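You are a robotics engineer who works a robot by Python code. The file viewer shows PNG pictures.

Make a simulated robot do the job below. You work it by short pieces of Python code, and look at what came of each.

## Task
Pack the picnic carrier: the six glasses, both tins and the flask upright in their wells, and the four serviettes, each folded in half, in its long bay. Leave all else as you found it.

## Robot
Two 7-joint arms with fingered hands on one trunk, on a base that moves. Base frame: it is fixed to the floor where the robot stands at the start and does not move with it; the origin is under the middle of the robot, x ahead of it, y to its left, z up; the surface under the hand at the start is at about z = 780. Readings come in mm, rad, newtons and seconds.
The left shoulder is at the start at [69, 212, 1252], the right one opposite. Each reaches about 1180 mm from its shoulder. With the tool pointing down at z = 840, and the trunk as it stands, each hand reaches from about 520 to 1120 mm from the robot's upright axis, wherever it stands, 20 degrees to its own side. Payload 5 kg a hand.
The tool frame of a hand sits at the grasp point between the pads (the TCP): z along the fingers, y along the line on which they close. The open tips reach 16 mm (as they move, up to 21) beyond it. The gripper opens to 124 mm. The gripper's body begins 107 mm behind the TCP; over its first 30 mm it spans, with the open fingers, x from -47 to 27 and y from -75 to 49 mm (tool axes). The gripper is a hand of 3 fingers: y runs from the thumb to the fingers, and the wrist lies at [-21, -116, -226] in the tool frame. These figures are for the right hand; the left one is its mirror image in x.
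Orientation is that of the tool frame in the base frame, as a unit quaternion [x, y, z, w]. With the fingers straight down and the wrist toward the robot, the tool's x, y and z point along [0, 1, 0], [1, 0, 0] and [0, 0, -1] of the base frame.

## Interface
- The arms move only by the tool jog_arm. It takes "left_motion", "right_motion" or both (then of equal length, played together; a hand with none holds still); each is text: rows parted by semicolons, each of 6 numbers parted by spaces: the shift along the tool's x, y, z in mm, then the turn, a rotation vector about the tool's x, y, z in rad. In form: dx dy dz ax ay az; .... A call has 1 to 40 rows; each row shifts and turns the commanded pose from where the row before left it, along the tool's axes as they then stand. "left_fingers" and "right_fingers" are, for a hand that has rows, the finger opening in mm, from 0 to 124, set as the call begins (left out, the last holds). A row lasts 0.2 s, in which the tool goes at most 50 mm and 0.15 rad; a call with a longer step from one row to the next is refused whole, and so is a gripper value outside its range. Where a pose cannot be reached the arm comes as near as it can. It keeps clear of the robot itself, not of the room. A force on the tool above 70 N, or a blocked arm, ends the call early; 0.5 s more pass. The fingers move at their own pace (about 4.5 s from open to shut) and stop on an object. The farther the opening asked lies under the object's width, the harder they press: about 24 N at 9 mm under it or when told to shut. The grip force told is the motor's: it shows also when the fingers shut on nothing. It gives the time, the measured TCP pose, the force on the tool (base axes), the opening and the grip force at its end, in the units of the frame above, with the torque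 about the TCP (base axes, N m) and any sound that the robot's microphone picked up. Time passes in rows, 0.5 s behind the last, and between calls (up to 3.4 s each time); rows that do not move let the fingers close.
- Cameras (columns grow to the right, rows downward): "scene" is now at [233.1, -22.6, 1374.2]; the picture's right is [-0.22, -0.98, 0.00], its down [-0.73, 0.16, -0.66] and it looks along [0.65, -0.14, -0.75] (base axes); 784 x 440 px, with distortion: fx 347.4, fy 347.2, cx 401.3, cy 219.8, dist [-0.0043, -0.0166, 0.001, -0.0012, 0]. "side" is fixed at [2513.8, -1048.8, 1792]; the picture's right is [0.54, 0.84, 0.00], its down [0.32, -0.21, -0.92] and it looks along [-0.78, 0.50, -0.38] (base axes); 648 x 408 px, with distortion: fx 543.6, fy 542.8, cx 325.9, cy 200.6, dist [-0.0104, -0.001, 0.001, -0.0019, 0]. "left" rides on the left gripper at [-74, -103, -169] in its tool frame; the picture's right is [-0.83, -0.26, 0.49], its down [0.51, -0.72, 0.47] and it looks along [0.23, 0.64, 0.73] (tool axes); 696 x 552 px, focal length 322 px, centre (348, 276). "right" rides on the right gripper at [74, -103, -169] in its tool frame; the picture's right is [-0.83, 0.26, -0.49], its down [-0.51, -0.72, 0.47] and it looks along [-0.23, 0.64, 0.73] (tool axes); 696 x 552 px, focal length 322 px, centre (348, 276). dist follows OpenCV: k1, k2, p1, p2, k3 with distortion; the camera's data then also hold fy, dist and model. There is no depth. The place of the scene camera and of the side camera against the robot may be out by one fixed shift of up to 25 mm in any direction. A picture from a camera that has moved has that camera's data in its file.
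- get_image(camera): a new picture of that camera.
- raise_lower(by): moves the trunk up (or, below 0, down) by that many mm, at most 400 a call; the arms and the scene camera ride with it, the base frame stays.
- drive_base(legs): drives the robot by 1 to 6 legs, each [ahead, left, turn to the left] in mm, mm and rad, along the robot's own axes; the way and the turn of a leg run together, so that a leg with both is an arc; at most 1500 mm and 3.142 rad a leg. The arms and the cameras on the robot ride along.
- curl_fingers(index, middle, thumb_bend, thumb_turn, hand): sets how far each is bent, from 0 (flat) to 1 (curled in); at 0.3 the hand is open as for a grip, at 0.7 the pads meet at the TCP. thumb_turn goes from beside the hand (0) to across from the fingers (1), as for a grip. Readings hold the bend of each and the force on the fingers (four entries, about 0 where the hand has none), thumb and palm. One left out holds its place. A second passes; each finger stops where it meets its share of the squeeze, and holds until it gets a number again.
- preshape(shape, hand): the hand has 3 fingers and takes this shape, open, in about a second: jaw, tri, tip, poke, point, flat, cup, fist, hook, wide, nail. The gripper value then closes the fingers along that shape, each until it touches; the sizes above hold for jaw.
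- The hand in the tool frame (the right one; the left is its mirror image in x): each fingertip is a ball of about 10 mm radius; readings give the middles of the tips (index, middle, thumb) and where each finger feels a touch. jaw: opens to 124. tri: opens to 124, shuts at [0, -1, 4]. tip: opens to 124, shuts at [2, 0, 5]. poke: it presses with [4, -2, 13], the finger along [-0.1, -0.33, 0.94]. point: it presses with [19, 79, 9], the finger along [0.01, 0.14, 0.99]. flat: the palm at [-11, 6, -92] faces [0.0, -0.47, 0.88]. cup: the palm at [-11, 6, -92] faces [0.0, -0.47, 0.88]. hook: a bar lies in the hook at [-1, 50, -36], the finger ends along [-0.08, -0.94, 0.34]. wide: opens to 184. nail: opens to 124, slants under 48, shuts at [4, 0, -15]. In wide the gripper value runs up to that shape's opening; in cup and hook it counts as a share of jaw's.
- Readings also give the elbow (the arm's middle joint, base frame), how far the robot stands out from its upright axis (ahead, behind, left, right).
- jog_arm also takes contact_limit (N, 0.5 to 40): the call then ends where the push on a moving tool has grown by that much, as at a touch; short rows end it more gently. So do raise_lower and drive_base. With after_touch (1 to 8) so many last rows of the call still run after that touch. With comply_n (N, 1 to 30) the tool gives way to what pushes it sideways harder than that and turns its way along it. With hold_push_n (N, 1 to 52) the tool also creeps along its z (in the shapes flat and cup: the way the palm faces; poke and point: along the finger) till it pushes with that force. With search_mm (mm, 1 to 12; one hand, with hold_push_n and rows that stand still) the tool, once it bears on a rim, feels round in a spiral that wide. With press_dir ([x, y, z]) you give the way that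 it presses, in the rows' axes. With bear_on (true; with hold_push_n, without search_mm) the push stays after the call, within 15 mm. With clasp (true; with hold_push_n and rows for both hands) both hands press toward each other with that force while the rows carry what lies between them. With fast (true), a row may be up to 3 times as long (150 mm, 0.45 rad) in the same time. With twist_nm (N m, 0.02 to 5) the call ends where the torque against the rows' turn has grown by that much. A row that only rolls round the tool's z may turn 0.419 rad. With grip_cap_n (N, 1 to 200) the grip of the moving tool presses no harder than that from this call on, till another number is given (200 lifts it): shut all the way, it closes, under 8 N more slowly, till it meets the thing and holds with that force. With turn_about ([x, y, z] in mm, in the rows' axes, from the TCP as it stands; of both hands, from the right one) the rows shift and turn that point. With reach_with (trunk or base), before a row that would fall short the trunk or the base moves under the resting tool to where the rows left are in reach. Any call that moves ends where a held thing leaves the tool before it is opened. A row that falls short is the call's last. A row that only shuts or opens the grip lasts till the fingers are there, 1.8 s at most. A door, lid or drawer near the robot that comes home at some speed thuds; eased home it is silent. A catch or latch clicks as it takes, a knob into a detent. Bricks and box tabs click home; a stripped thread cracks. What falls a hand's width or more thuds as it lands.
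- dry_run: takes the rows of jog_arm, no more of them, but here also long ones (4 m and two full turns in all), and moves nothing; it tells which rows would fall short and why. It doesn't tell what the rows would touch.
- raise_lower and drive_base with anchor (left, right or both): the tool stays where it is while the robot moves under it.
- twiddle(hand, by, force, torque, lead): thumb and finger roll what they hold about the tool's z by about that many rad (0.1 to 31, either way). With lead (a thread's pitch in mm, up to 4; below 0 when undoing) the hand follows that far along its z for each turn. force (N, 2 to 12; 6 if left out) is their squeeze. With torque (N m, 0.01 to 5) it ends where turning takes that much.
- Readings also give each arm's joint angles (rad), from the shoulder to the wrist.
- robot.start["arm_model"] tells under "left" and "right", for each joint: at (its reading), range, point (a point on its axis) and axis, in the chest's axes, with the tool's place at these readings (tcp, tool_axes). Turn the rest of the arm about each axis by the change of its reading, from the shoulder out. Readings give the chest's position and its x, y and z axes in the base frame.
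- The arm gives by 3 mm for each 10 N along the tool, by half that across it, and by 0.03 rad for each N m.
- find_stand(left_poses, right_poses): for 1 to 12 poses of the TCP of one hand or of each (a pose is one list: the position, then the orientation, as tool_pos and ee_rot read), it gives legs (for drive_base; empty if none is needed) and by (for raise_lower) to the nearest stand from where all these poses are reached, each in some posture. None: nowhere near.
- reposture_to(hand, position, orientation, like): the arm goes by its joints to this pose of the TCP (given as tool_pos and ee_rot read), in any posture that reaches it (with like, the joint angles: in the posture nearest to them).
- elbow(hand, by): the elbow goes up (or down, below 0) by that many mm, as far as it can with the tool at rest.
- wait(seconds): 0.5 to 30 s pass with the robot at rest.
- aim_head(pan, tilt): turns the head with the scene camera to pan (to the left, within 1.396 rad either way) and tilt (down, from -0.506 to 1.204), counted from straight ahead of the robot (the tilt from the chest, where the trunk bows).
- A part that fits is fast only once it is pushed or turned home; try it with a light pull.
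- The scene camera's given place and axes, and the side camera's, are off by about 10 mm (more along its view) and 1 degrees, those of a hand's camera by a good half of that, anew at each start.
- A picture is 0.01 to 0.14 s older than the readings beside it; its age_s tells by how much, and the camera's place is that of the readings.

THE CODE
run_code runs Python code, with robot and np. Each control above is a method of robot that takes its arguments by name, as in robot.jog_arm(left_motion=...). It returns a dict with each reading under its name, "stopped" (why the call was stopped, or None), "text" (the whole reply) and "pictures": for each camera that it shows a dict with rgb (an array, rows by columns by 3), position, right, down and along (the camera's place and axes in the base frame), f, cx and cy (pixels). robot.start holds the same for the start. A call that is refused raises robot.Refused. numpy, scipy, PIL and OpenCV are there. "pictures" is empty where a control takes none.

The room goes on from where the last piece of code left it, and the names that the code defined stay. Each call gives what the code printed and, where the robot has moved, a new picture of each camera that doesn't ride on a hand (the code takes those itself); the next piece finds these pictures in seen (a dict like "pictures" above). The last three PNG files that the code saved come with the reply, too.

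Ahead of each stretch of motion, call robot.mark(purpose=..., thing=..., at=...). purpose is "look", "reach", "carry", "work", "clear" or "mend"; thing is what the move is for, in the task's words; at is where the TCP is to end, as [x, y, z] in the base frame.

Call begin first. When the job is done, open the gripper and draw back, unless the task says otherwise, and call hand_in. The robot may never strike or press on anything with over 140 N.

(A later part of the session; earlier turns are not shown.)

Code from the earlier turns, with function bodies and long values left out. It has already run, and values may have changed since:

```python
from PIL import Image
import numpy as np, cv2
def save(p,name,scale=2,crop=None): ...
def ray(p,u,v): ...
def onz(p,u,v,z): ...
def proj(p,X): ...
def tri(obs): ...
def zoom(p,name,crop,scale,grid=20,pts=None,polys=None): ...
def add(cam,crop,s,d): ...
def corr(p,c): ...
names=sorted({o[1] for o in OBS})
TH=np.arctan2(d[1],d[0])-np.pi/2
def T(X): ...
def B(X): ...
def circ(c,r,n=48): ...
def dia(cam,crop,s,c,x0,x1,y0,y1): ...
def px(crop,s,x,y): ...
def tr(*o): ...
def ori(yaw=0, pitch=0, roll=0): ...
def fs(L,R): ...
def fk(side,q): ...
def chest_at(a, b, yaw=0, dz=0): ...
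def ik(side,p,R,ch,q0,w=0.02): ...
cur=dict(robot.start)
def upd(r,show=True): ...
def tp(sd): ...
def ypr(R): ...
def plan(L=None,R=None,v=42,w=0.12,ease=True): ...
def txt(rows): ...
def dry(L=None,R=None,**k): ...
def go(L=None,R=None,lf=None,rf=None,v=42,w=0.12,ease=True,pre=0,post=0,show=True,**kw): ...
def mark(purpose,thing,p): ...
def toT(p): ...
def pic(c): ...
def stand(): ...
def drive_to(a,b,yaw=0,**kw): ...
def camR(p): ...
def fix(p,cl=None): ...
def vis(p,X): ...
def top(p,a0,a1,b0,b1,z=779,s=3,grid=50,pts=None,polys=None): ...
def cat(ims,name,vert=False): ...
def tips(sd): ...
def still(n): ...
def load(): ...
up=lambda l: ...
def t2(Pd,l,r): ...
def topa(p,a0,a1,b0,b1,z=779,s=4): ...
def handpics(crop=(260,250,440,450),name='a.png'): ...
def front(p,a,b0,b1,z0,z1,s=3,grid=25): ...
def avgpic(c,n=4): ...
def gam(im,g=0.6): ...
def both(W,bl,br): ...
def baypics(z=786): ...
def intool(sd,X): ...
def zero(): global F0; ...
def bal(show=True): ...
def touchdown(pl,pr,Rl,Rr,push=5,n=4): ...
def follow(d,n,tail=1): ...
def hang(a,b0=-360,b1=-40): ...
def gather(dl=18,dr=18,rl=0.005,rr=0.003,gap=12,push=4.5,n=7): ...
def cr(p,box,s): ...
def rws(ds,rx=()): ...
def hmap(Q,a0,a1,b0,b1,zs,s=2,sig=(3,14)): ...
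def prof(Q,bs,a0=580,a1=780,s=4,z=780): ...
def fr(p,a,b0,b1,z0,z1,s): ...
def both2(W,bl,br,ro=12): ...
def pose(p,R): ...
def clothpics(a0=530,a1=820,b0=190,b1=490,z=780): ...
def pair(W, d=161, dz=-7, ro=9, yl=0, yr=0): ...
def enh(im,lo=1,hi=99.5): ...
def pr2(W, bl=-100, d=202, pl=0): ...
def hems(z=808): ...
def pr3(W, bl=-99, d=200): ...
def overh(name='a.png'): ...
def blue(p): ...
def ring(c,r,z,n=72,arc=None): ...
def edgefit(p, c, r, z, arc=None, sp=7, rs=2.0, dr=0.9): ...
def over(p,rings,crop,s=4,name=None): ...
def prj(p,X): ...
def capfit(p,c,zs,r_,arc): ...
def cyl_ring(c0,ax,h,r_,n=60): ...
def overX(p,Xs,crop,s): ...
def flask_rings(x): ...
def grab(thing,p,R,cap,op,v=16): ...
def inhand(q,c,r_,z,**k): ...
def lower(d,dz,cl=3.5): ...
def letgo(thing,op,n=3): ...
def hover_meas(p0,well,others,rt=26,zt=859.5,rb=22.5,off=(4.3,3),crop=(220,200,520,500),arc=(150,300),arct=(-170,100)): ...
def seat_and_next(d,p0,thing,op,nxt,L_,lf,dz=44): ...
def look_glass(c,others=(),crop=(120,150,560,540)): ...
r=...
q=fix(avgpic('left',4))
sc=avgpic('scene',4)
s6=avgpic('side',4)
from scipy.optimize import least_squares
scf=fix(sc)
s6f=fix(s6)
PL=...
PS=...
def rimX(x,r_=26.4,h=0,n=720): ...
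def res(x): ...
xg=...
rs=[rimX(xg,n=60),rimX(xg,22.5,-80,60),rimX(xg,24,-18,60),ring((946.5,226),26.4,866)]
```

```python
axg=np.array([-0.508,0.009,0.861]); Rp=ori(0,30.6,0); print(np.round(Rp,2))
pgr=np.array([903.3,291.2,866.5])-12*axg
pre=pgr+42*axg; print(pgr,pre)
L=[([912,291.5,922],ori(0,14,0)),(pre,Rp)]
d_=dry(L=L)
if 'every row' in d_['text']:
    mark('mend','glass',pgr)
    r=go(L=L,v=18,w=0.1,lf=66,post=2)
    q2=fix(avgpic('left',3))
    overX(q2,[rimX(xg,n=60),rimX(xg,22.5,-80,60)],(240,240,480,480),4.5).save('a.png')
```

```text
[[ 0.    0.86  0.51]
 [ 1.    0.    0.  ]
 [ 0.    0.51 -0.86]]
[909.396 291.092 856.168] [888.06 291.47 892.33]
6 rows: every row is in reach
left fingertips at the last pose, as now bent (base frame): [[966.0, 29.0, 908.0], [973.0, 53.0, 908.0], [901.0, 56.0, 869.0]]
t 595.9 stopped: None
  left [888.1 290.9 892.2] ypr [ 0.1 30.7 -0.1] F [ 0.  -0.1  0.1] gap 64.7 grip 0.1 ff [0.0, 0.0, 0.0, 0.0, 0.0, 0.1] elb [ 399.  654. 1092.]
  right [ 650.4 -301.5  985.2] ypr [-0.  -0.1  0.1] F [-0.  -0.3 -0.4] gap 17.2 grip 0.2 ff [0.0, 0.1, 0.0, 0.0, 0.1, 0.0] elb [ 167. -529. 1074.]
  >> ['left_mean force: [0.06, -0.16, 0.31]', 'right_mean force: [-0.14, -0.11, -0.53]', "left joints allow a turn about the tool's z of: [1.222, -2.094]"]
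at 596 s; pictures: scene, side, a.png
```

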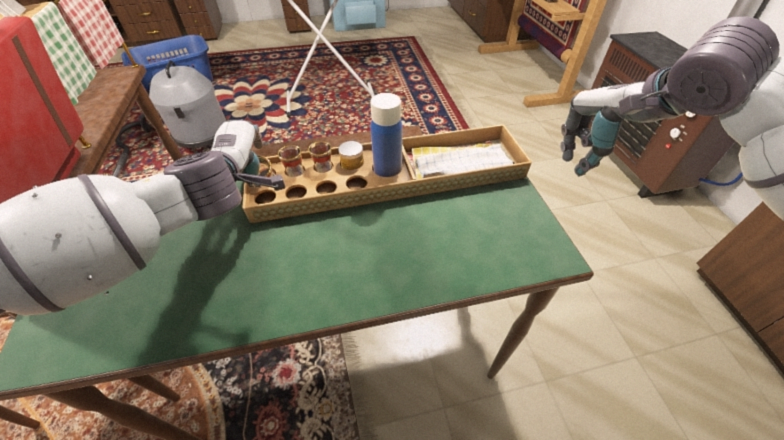

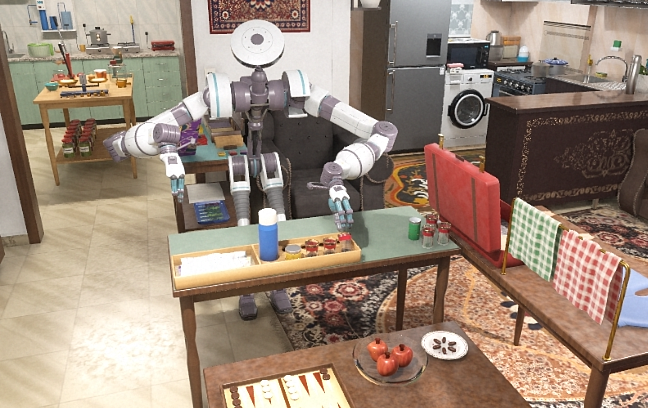

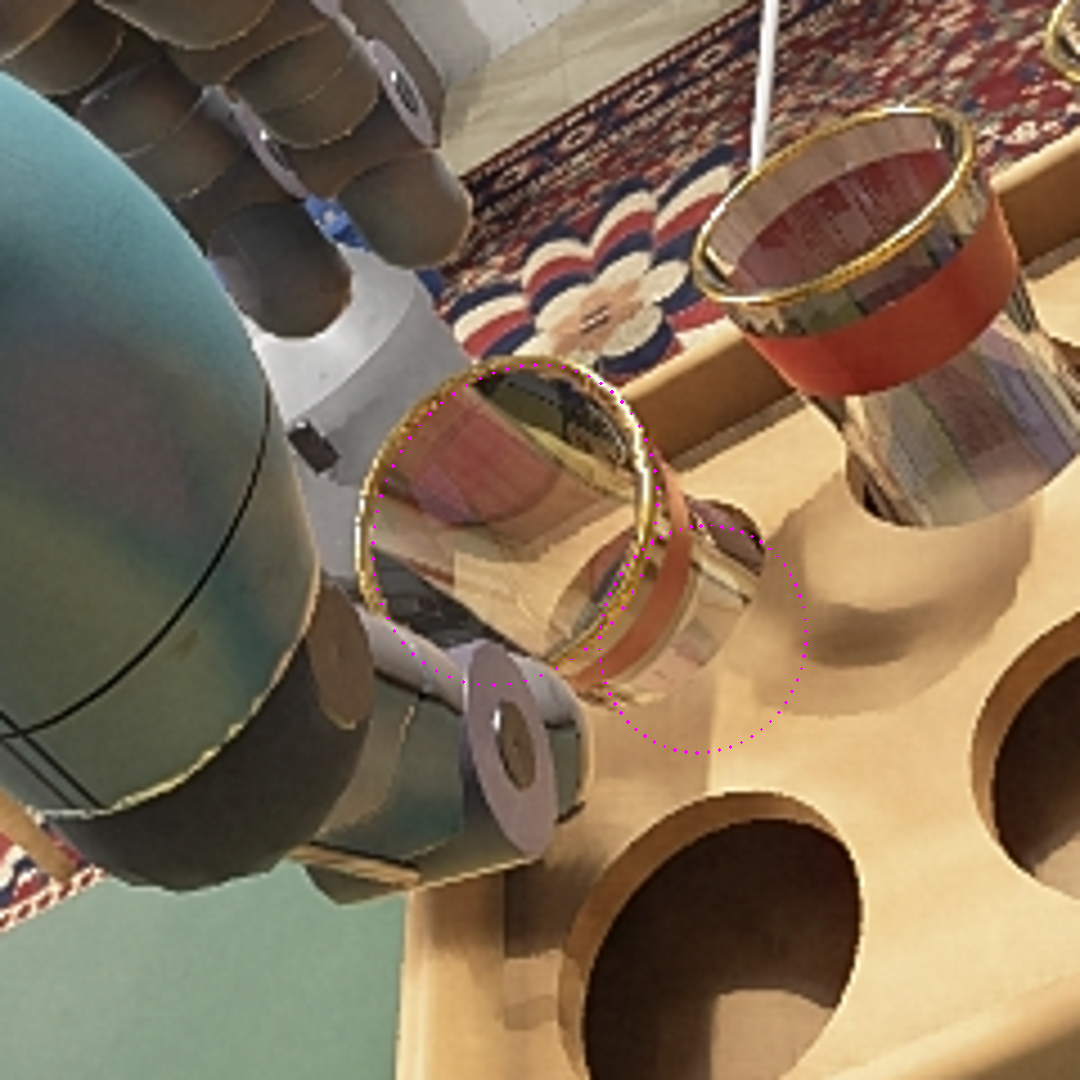

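```python
p,R_=tp('left')
pg=p+R_@np.array([1.3,1.5,43])
r=go(L=[(pg,R_)],v=9,post=1,contact_limit=3)
ff=cur['left_finger forces']
if not r['stopped'] and max(ff)<0.8:
    r=upd(robot.jog_arm(left_motion=still(6),left_fingers=0,grip_cap_n=9))
    print(np.round(cur['left_fingertips'],1))
q3=fix(avgpic('left',3)); p,R_=tp('left')
def ringT(p,R_,c,r_): 
    t=np.linspace(0,2*np.pi,60,endpoint=False); return p+(np.c_[c[0]+r_*np.cos(t),c[1]+r_*np.sin(t),np.full(60,c[2])])@R_.T
overX(q3,[ringT(p,R_,(3.3,4.2,-12),26.4),ringT(p,R_,(3.3,4.2,68),22.5)],(240,220,480,460),4.5).save('a.png')
```

```text
t 598.0 stopped: None
  left [911.2 293.  856. ] ypr [ 0.  30.6 -0.2] F [-0.4 -0.1 -0.1] gap 64.7 grip 0.1 ff [0.0, 0.0, 0.1, 0.0, 0.1, 0.1] elb [ 406.  638. 1076.]
  right [ 650.5 -301.4  985.2] ypr [-0.  -0.1  0.1] F [-0.2 -0.1 -0.6] gap 17.2 grip 0.0 ff [0.0, 0.0, 0.1, 0.1, 0.0, 0.0] elb [ 167. -529. 1074.]
  >> ["left joints allow a turn about the tool's z of: [5.934, -2.443]"]
t 600.8 stopped: None
  left [911.1 293.2 855.9] ypr [ 0.1 30.7 -0.1] F [ 0.3  0.5 -0.1] gap 40.2 grip 9.0 ff [6.2, 2.9, 0.0, 0.0, 8.7, 0.1] elb [ 406.  638. 1076.]
  right [ 650.5 -301.4  985.3] ypr [-0.  -0.1  0.1] F [-0.2 -0.1 -0.5] gap 17.2 grip 0.0 ff [0.0, 0.1, 0.0, 0.1, 0.0, 0.0] elb [ 167. -529. 1074.]
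  >> ['left_mean force: [-0.01, 0.1, -0.09]', 'left_touch: [[-6.0, 21.6, 3.9], [11.4, 20.8, 3.5], [0.9, -24.7, 2.1]]', 'right_mean force: [-0.22, 0.01, -0.54]', "left joints allow a turn about the tool's z of: [5.934, -2.443]"]
[[ -8.9  28.    4.7]
 [ 15.   26.6   4.9]
 [ -0.4 -33.    2.8]]
at 601 s; pictures: scene, side, a.png
```

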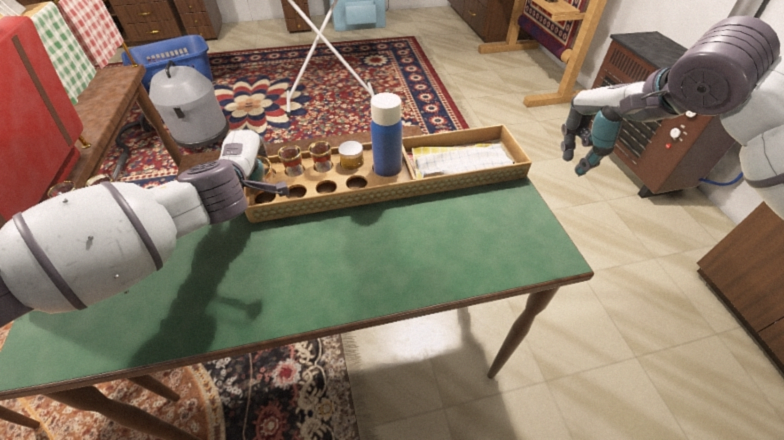

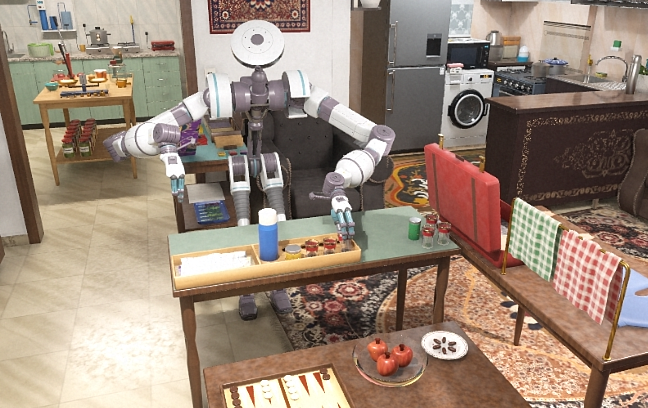

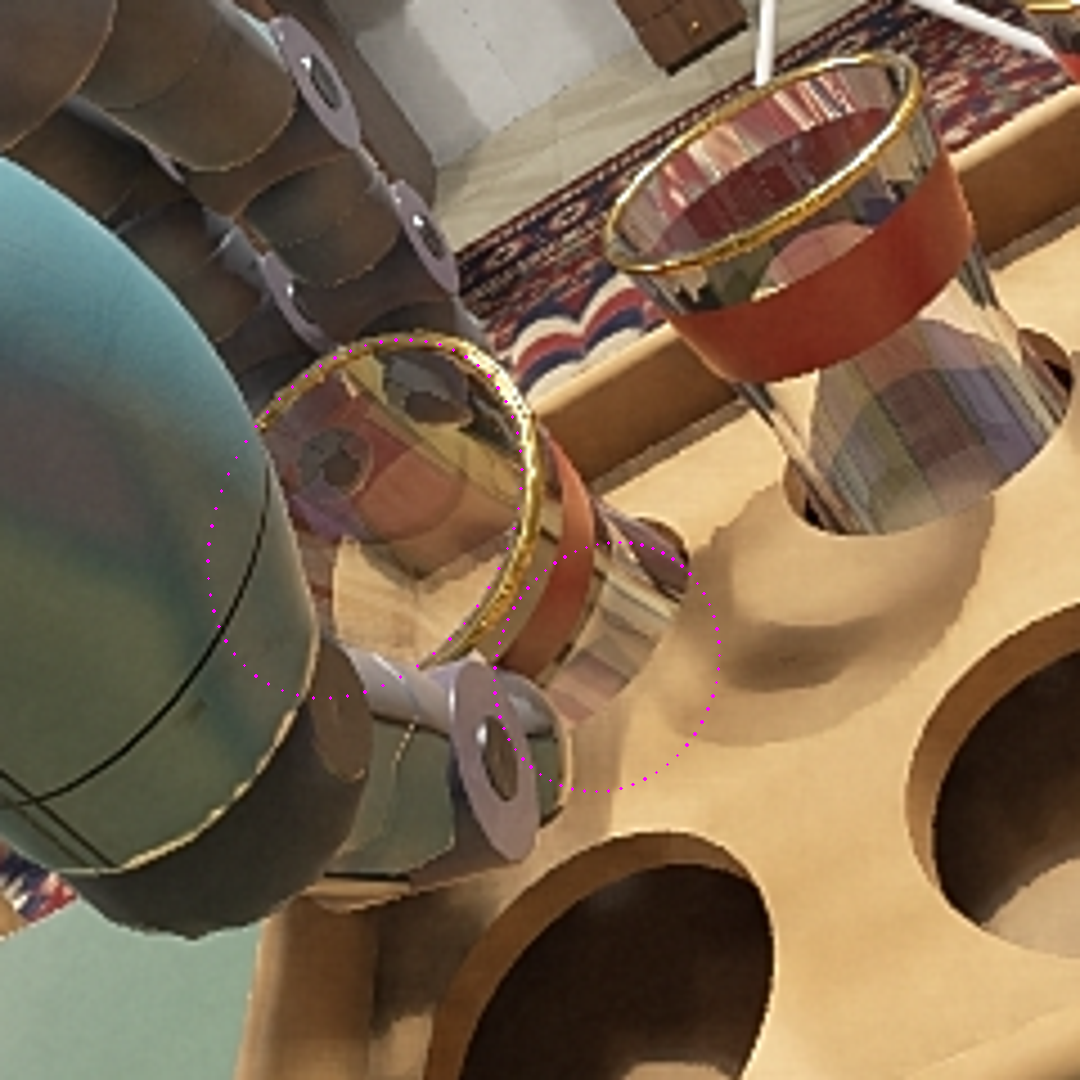

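```python
L=[]
for th in [26,20,14,7,0]:
    t=np.radians(th); s=1-th/30.6
    zf=785.9+22.5*np.sin(t)+min(2.0,8*s); ac=939.8+1.3*s; af=ac+(807.5-zf)*np.tan(t)
    L.append(([af-68*np.sin(t),293.2+0.6*s,zf+68*np.cos(t)],ori(0,th,0)))
print([np.round(x[0],1).tolist() for x in L])
mark('mend','glass',[941.1,293.8,853.5])
r=go(L=L,v=5,w=0.07,ease=False,contact_limit=3,post=1)
if not r['stopped']:
    p,R_=tp('left')
    r=go(L=[(p+[0,0,-6],R_)],v=2,ease=False,contact_limit=2.5)
q3=fix(avgpic('left',3)); p,R_=tp('left')
f=edgefit(q3,(945,296),26.4,866,sp=5,rs=0,arc=(-170,100)); print(f)
over(q3,[(f[0][:2],26.4,866),((945.3,296.1),25.3,810)],(240,220,520,480),4,'a.png')
```

```text
[[915.3, 293.3, 858.1], [921.3, 293.4, 859.5], [927.6, 293.5, 859.3], [934.6, 293.7, 858.1], [941.1, 293.8, 855.9]]
t 602.9 stopped: None
  left [941.4 293.2 856. ] ypr [-0.1 -0.2 -0.3] F [ 0.   0.  -0.4] gap 40.2 grip 9.0 ff [6.2, 3.0, 0.0, 0.0, 8.9, 0.0] elb [ 477.  581. 1147.]
  right [ 650.8 -301.5  984.9] ypr [-0.  -0.1  0.1] F [ 0.  -0.4 -0.4] gap 17.2 grip 0.1 ff [0.0, 0.1, 0.0, 0.0, 0.0, 0.0] elb [ 167. -529. 1074.]
  >> ['left_touch: [[-7.2, 22.7, 3.9], [11.9, 19.8, 4.4], [0.7, -25.0, 1.9]]', "left joints allow a turn about the tool's z of: [1.745, -1.92]"]
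t 604.0 stopped: stopped in row 3 (left hand): the force on the tool changed by as much as was asked; the commanded pose now lies on the row's line, as far along as the tool got
  left [941.4 293.1 855.2] ypr [-0.  -0.1 -0.3] F [0.1 0.  0.5] gap 40.6 grip 8.9 ff [6.2, 3.2, 0.1, 0.0, 9.0, 0.0] elb [ 477.  581. 1145.]
  right [ 650.4 -301.4  985.2] ypr [-0.  -0.1  0.1] F [ 0.   0.2 -0.4] gap 17.2 grip 0.1 ff [0.1, 0.0, 0.2, 0.0, 0.0, 0.0] elb [ 167. -529. 1074.]
  >> ['left_touch: [[-6.4, 22.4, 3.9], [11.9, 20.3, 3.3], [0.7, -24.3, 1.6]]', "left joints allow a turn about the tool's z of: [1.745, -1.92]", "stopped in row 3 (left hand): the force on the tool changed by as much as was asked; the commanded pose now lies on the row's line, as far along as the tool got"]
(array([945.25, 296.  ,  26.4 ]), 9.9)
at 604 s; pictures: scene, side, a.png
```

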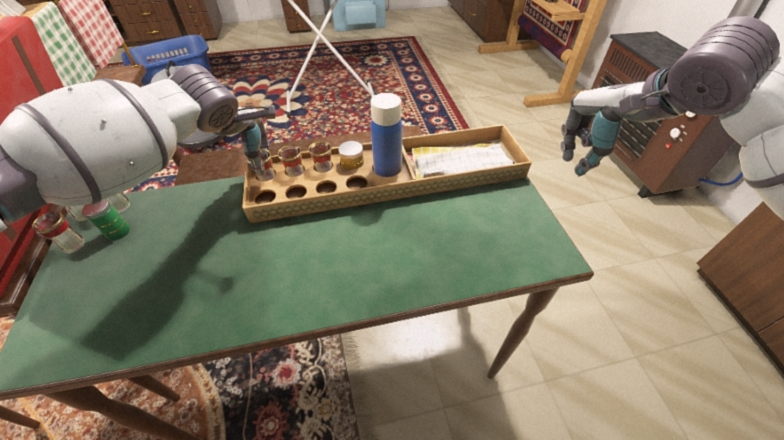

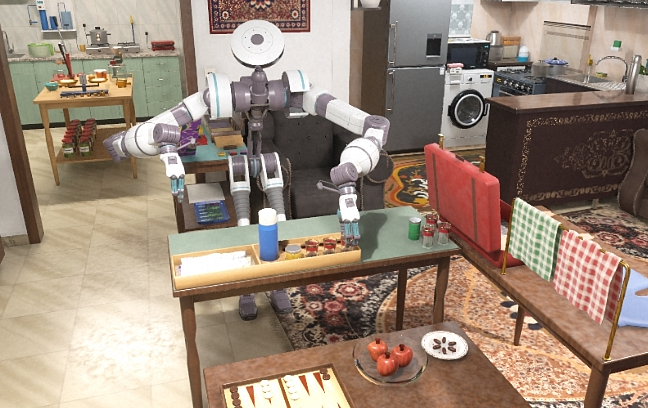

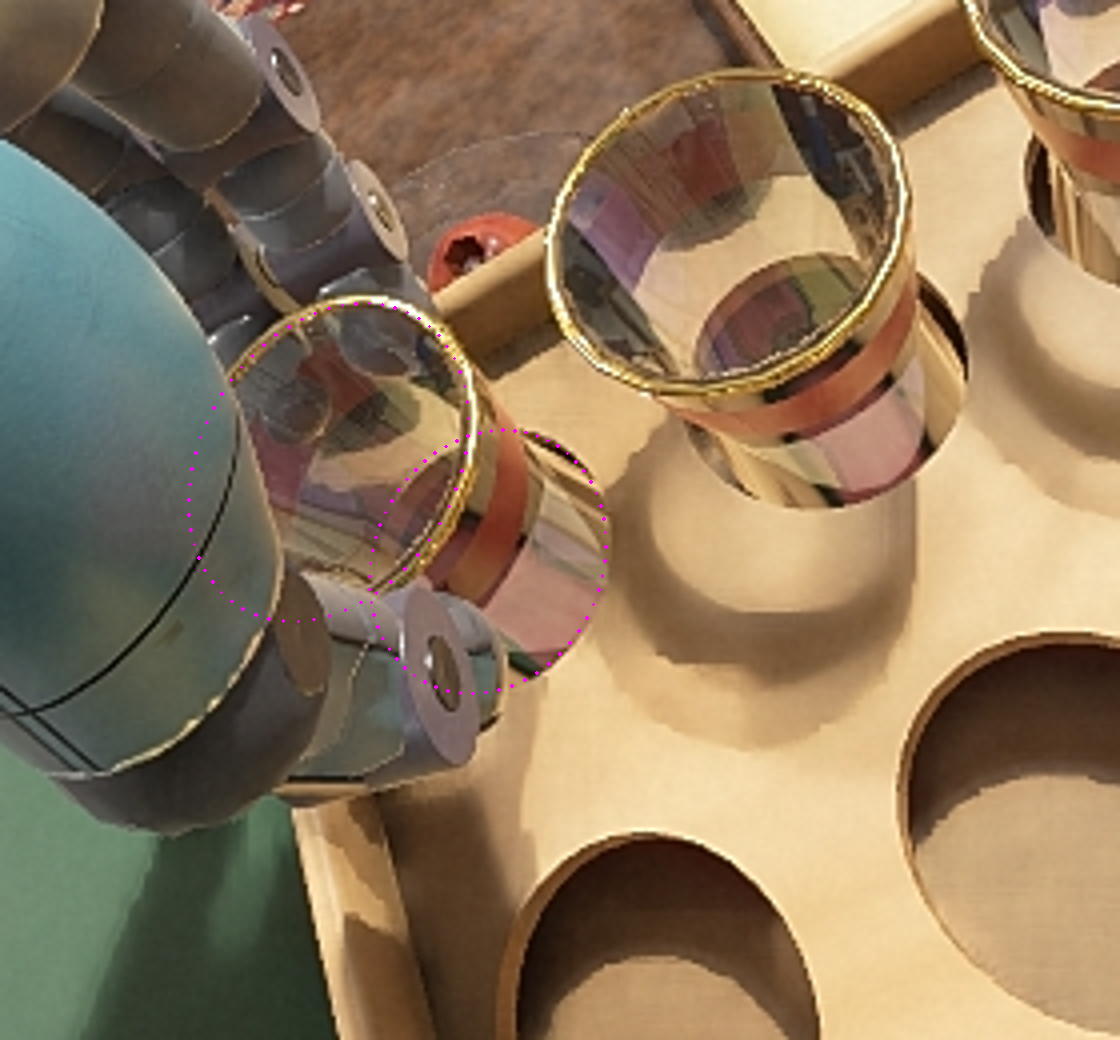

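```python
import types
used=set()
for fn in [go,plan,upd,tp,T,B,ori,fix,pic,avgpic,proj,mark,dry,txt,stand]:
    def names(co):
        s=set(co.co_names)
        for k in co.co_consts:
            if isinstance(k,types.CodeType): s|=names(k)
        return s
    used|={n for n in names(fn.__code__) if n in globals() and not callable(globals()[n]) and not isinstance(globals()[n],types.ModuleType)}
print(used)
def sane():
    s,h=stand(); assert abs(s[0]-10.6)<3 and abs(s[1]-119.6)<3 and tp('left')[0][2]>800
def seat_and_next(d,p0,thing,op,nxt,L_,lf,dz=44,lift=36):
    sane()
    r=lower(d,dz,cl=3)
    p,R_=tp('left'); h=p[2]-p0[2]; print('height over pick-up',round(h,1))
    if r['stopped'] and 3<h<9.5 and letgo(thing,op):
        p,R_=tp('left'); mark('reach' if nxt else 'clear',nxt or thing,L_[-1][0])
        r=go(L=[(p+[0,0,lift],R_)]+L_,v=[18]+[34]+[42]*(len(L_)-2)+[22],lf=lf,post=2)
        return not r['stopped']
    return False
sane()
Ry=ori(25,0,0)
tg=np.array([855.5,621.5,0])-4*Ry[:,1]-3*Ry[:,0]
if letgo('glass',60):
    p,R_=tp('left'); mark('reach','green tin',[tg[0],tg[1],895])
    r=go(L=[(p+[0,0,36],R_),([925,350,907],ori(4,0,0)),([862,575,908],ori(22,0,0)),([tg[0]+1,tg[1]+1,895],Ry)],v=[18,34,40,20],lf=64,post=2)
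    q=fix(avgpic('left',3))
    f=edgefit(q,(855.5,621.5),24,863,sp=6,rs=1); print(f)
    fb=edgefit(q,(855.5,621.5),23.7,779.5,sp=6,rs=0,arc=(175,320)); print(fb)
    g4=edgefit(q,(935,642),26,859.5,sp=6,rs=0.5); g6=edgefit(q,(836,709),26,859.5,sp=6,rs=0.5); print(g4,g6)
    over(q,[(f[0][:2],f[0][2],863),(f[0][:2],23.7,779),(g4[0][:2],26,859.5),(g6[0][:2],26,859.5)],(0,0,696,552),2,'a.png')
    s6=avgpic('side',3); cr(s6,(320,80,520,270),5).save('b.png')
```

```text
{'TH', 'RT', 'LOG', 'CL', 'robot', 'RD', 'cur'}
open 58.9 [0.0, 0.0, 0.1, 0.0, 0.0, 0.1] [0.0, -0.1, 0.0] [[-8.1, 40.7, 4.3], [14.8, 40.2, 5.0], [-0.4, -40.8, 2.8]] None
t 608.9 stopped: None
  left [853.5 618.5 895.4] ypr [24.8  0.3  0.2] F [ 0.1 -0.1  0.2] gap 63.2 grip 0.1 ff [0.0, 0.0, 0.0, 0.0, 0.1, 0.0] elb [ 327.  738. 1186.]
  right [ 650.4 -301.5  985.2] ypr [-0.  -0.1  0.1] F [ 0.1  0.  -0.5] gap 17.2 grip 0.0 ff [0.1, 0.1, 0.0, 0.1, 0.0, 0.0] elb [ 167. -529. 1074.]
  >> ['left_mean force: [0.28, 0.14, -0.07]', 'right_mean force: [-0.09, 0.01, -0.49]', "left joints allow a turn about the tool's z of: [2.269, -2.443]"]
(array([854.25, 622.5 ,  24.25]), 8.9)
(array([854.75, 623.  ,  23.7 ]), 5.7)
(array([941.  , 642.5 ,  27.25]), 8.3) (array([831.25, 712.75,  24.75]), 4.5)
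at 609 s; pictures: scene, side, a.png, b.png
```

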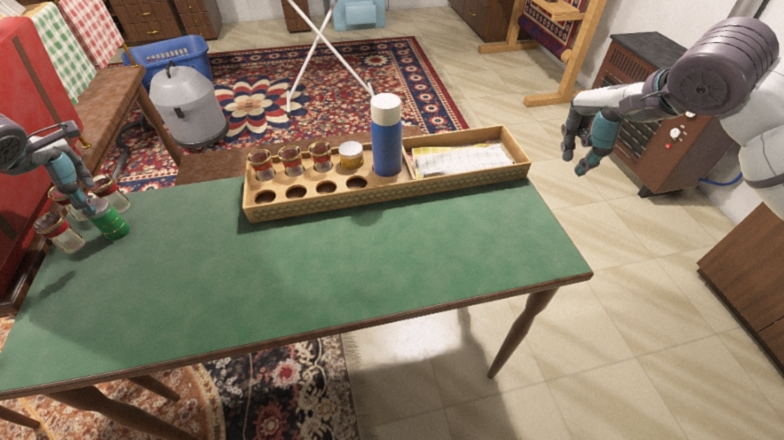

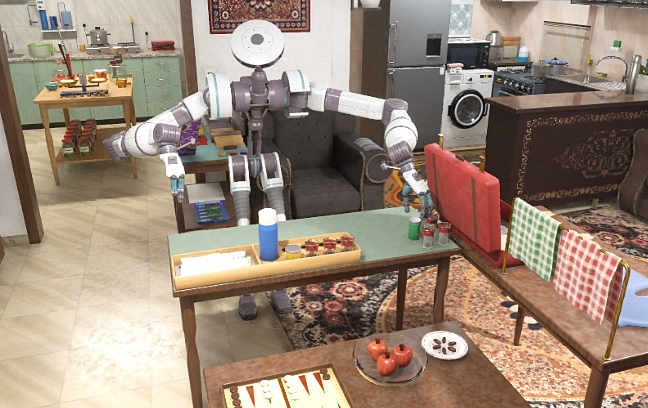

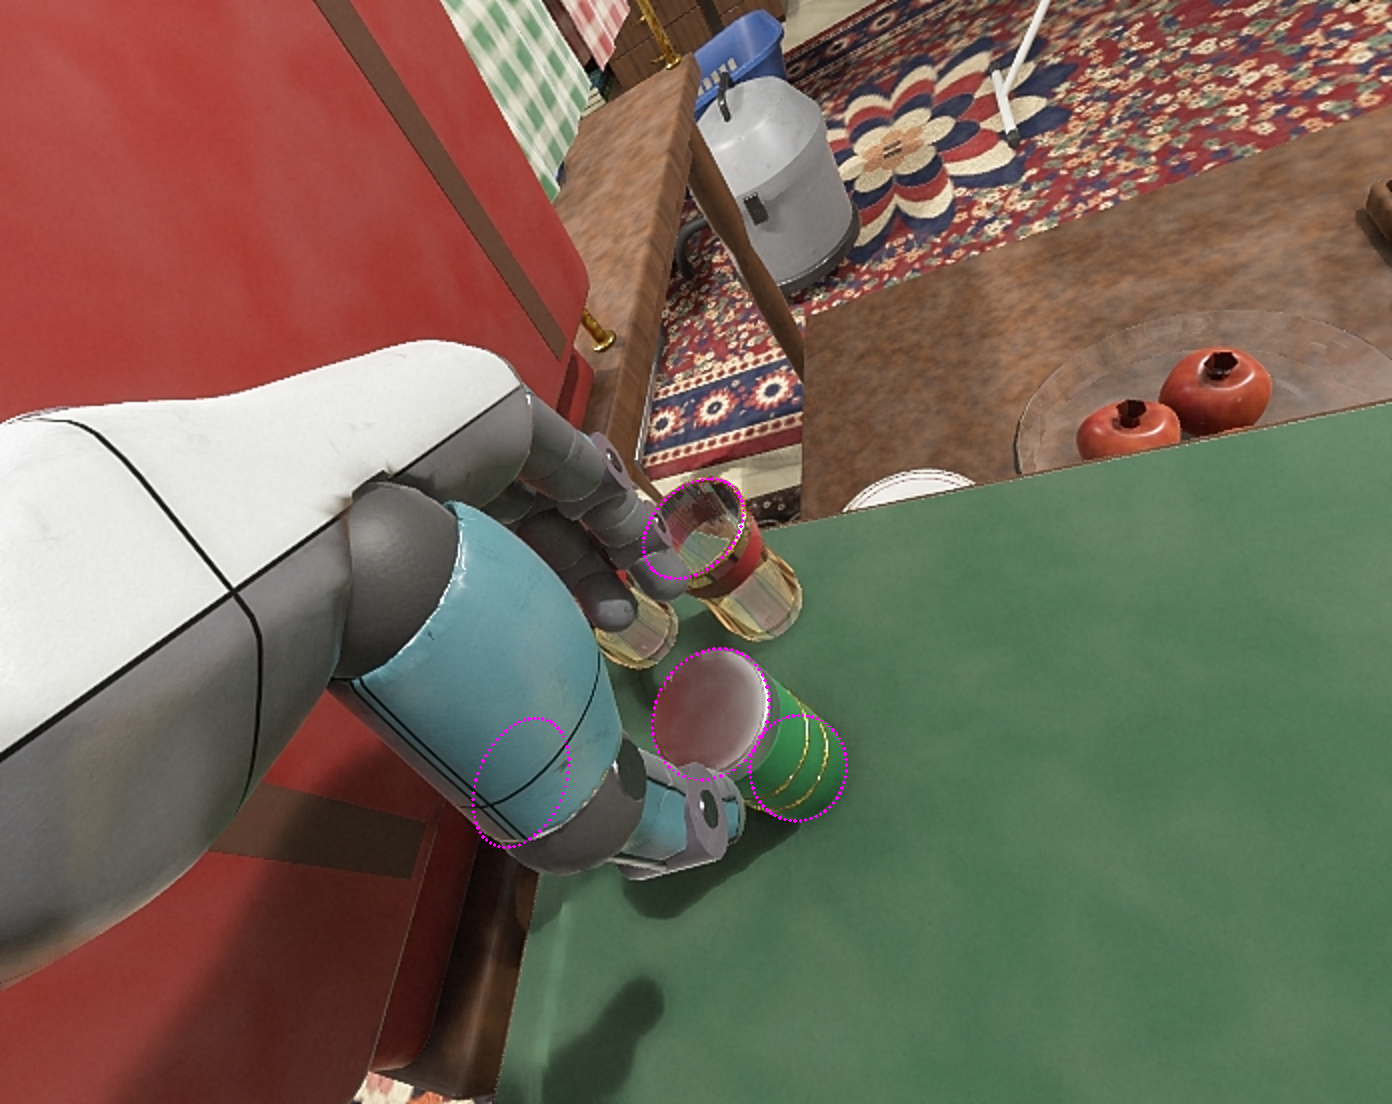

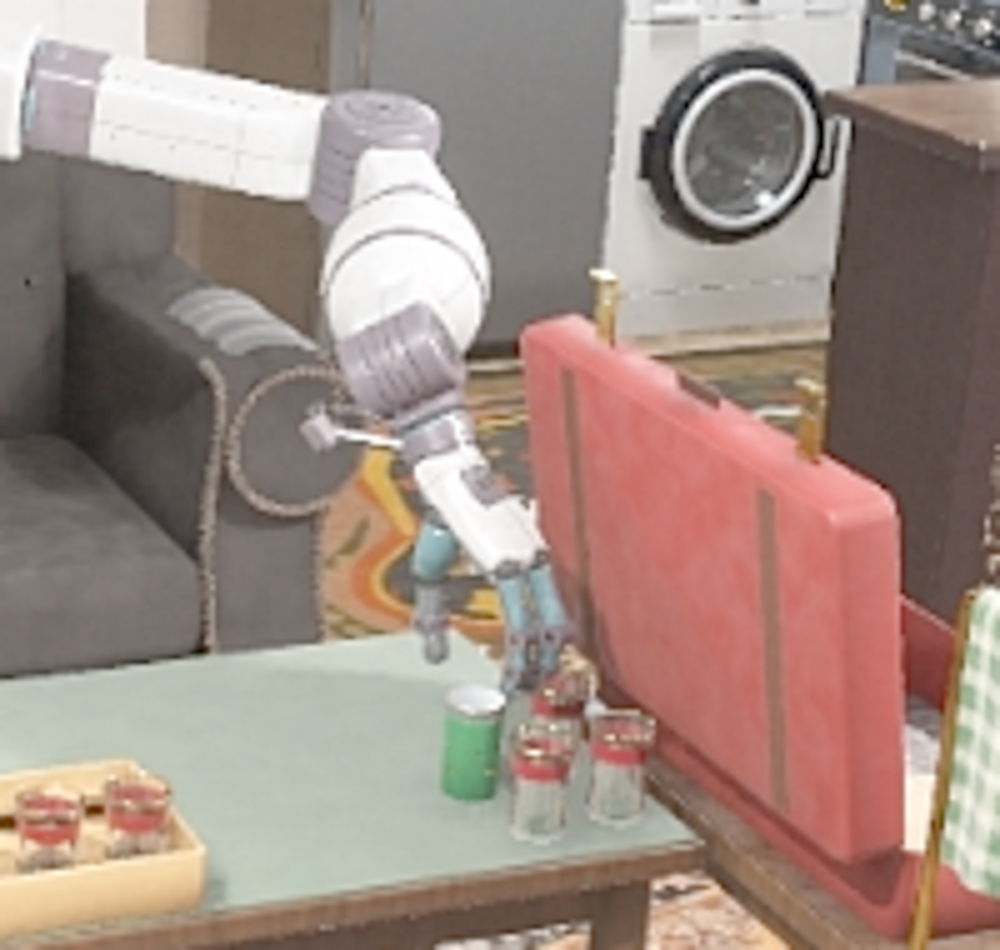

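```python
sane()
ok=grab('green tin',[851.2,617.8,852],Ry,16,56,v=12)
p0,_=tp('left'); ff=cur['left_finger forces']
if ok and ff[4]>8 and min(ff[:2])>1.5:
    mark('carry','green tin',[864.5,78.6,859])
    L=[([851.2,612,880],Ry),([850,565,912],ori(20,0,0)),([852,400,926],ori(8,0,0)),([858,200,922],ori(0,0,0)),([863.5,95,910],ori(0,0,0)),([864.5,78.6,897],ori(0,0,0))]
    r=go(L=L,v=[20,30,42,42,34,12],post=2)
    d=hover_meas(p0,'N4',['N3','N1','N2'],rt=24.25,zt=863,rb=23.7,arc=(150,300))
```

```text
at [851.4 617.4 852.9] F [ 0.4 -0.2 -0.3] ff [0.1, 0.0, 0.1, 0.1, 0.0, 0.0] None
t 612.3 stopped: None
  left [851.5 617.3 852.2] ypr [25.2 -0.  -0.2] F [ 0.5 -0.2 -0.1] gap 39.8 grip 15.9 ff [8.0, 4.3, 0.0, 0.0, 13.3, 0.0] elb [ 330.  734. 1169.]
  right [ 650.5 -301.3  985.3] ypr [-0.  -0.1  0.1] F [-0.1  0.1 -0.4] gap 17.2 grip 0.0 ff [0.1, 0.0, 0.0, 0.1, 0.0, 0.0] elb [ 167. -529. 1074.]
  >> ['left_mean force: [0.29, -0.1, -0.1]', 'left_touch: [[-6.2, 21.7, 5.3], [12.4, 21.9, 5.3], [0.7, -23.6, 3.1]]', 'right_mean force: [-0.11, 0.05, -0.39]', "left joints allow a turn about the tool's z of: [2.094, -2.269]"]
[[ -8.6  29.3   5.3]
 [ 15.9  27.7   5.1]
 [  0.8 -31.8   3.3]]
t 616.5 stopped: None
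  left [864.6  78.6 897.1] ypr [-0.  -0.   0.2] F [ 0.2 -0.  -1. ] gap 39.4 grip 16.5 ff [8.4, 5.1, 0.0, 0.1, 13.4, 0.1] elb [ 525.  481. 1150.]
  right [ 650.4 -301.3  985.3] ypr [-0.  -0.1  0.1] F [-0.1 -0.  -0.5] gap 17.2 grip 0.2 ff [0.0, 0.0, 0.1, 0.0, 0.0, 0.1] elb [ 167. -529. 1074.]
  >> ['left_mean force: [0.29, -0.01, -1.11]', 'left_touch: [[-6.3, 23.0, 6.0], [11.2, 22.3, 5.3], [0.0, -23.7, 2.8]]', 'right_mean force: [-0.12, 0.09, -0.55]', "left joints allow a turn about the tool's z of: [2.443, -2.269]"]
N3 (array([870.75, 155.5 ,  26.45]), 7.2)
N1 (array([868.25, 298.  ,  25.7 ]), 13.7)
N2 (array([869.  , 226.75,  25.7 ]), 12.4)
well [870.4  82.8] top (array([867.91,  81.84,  24.25]), 12.0) [3.3 3.2] bot (array([868.41,  81.59,  23.7 ]), 9.1) [3.8 3. ]
shift [2.2 1.2]
at 617 s; pictures: scene, side, a.png
```

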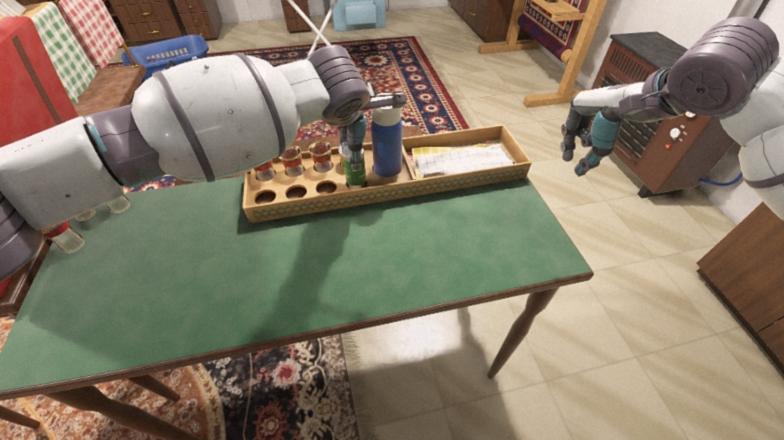

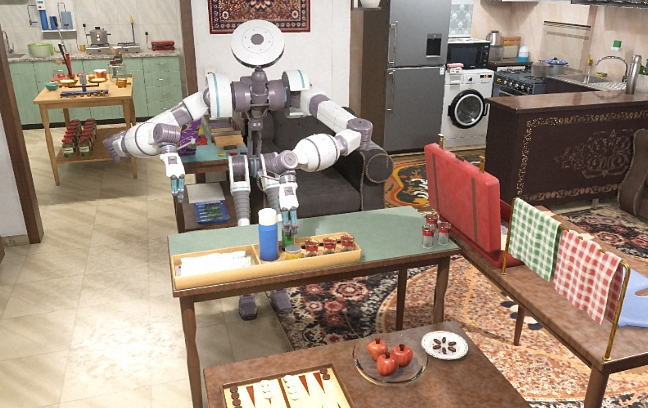

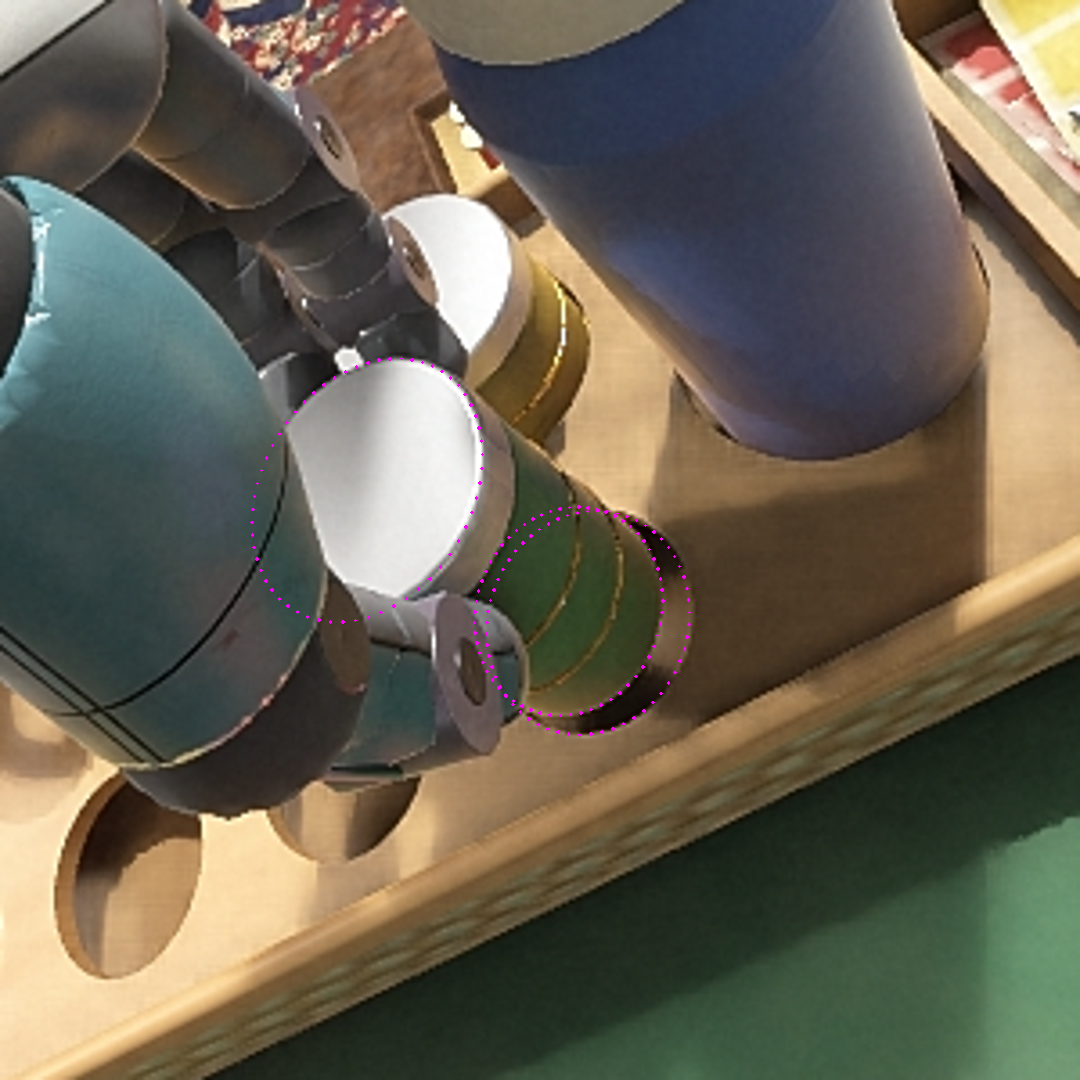

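```python
t4=np.array([935.5,641.5,0])-4*Ry[:,1]-3*Ry[:,0]
if seat_and_next(d,p0,'green tin',56,'glass',[([868,140,912],ori(0,0,0)),([915,560,910],ori(20,0,0)),([t4[0],t4[1],890],Ry)],66,dz=43):
    c=look_glass((935.5,641.5),[((933,716),26,859.5)],crop=(60,150,560,552))
    s6=avgpic('side',3); cr(s6,(320,80,520,270),5).save('b.png')
```

```text
t 619.0 stopped: stopped in row 9 (left hand): the force on the tool changed by as much as was asked; the commanded pose now lies on the row's line, as far along as the tool got
  left [866.7  80.5 858.9] ypr [-0.  -0.   0.2] F [-0.1  0.4 -0.1] gap 40.6 grip 15.8 ff [11.3, 5.6, 0.0, 0.0, 14.1, 0.0] elb [ 521.  478. 1131.]
  right [ 650.6 -301.4  985.1] ypr [-0.  -0.1  0.1] F [-0.2  0.4 -0.3] gap 17.2 grip 0.0 ff [0.0, 0.0, 0.0, 0.0, 0.1, 0.0] elb [ 167. -529. 1074.]
  >> ['left_touch: [[-4.7, 22.3, 4.1], [11.5, 22.6, 4.4], [-1.0, -24.3, 3.5]]', "left joints allow a turn about the tool's z of: [2.269, -2.094]", "stopped in row 9 (left hand): the force on the tool changed by as much as was asked; the commanded pose now lies on the row's line, as far along as the tool got"]
sank 38.2
height over pick-up 6.7
open 56.2 [0.0, 0.4, 0.0, 0.1, 0.0, 0.1] [-0.1, -0.1, 0.3] [[-9.3, 38.1, 4.8], [15.5, 37.7, 5.2], [0.1, -38.6, 3.3]] None
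t 625.1 stopped: None
  left [932.7 636.1 888.4] ypr [25.2 -0.5  0. ] F [-0.2 -0.1 -0.3] gap 65.1 grip 0.1 ff [0.0, 0.0, 0.1, 0.1, 0.1, 0.0] elb [ 389.  691. 1173.]
  right [ 650.3 -301.5  985.1] ypr [-0.  -0.1  0.1] F [-0.4  0.3 -0.4] gap 17.2 grip 0.1 ff [0.1, 0.0, 0.0, 0.0, 0.1, 0.0] elb [ 167. -529. 1075.]
  >> ['left_mean force: [0.08, 0.2, -0.28]', 'right_mean force: [-0.21, 0.19, -0.4]', "left joints allow a turn about the tool's z of: [1.396, -1.571]"]
rim (array([939.5 , 643.25,  25.5 ]), 11.3)
foot (array([939.25, 644.  ,  22.5 ]), 11.9)
other (933, 716) (array([939.25, 720.5 ,  26.75]), 4.2)
at 625 s; pictures: scene, side, a.png, b.png
```

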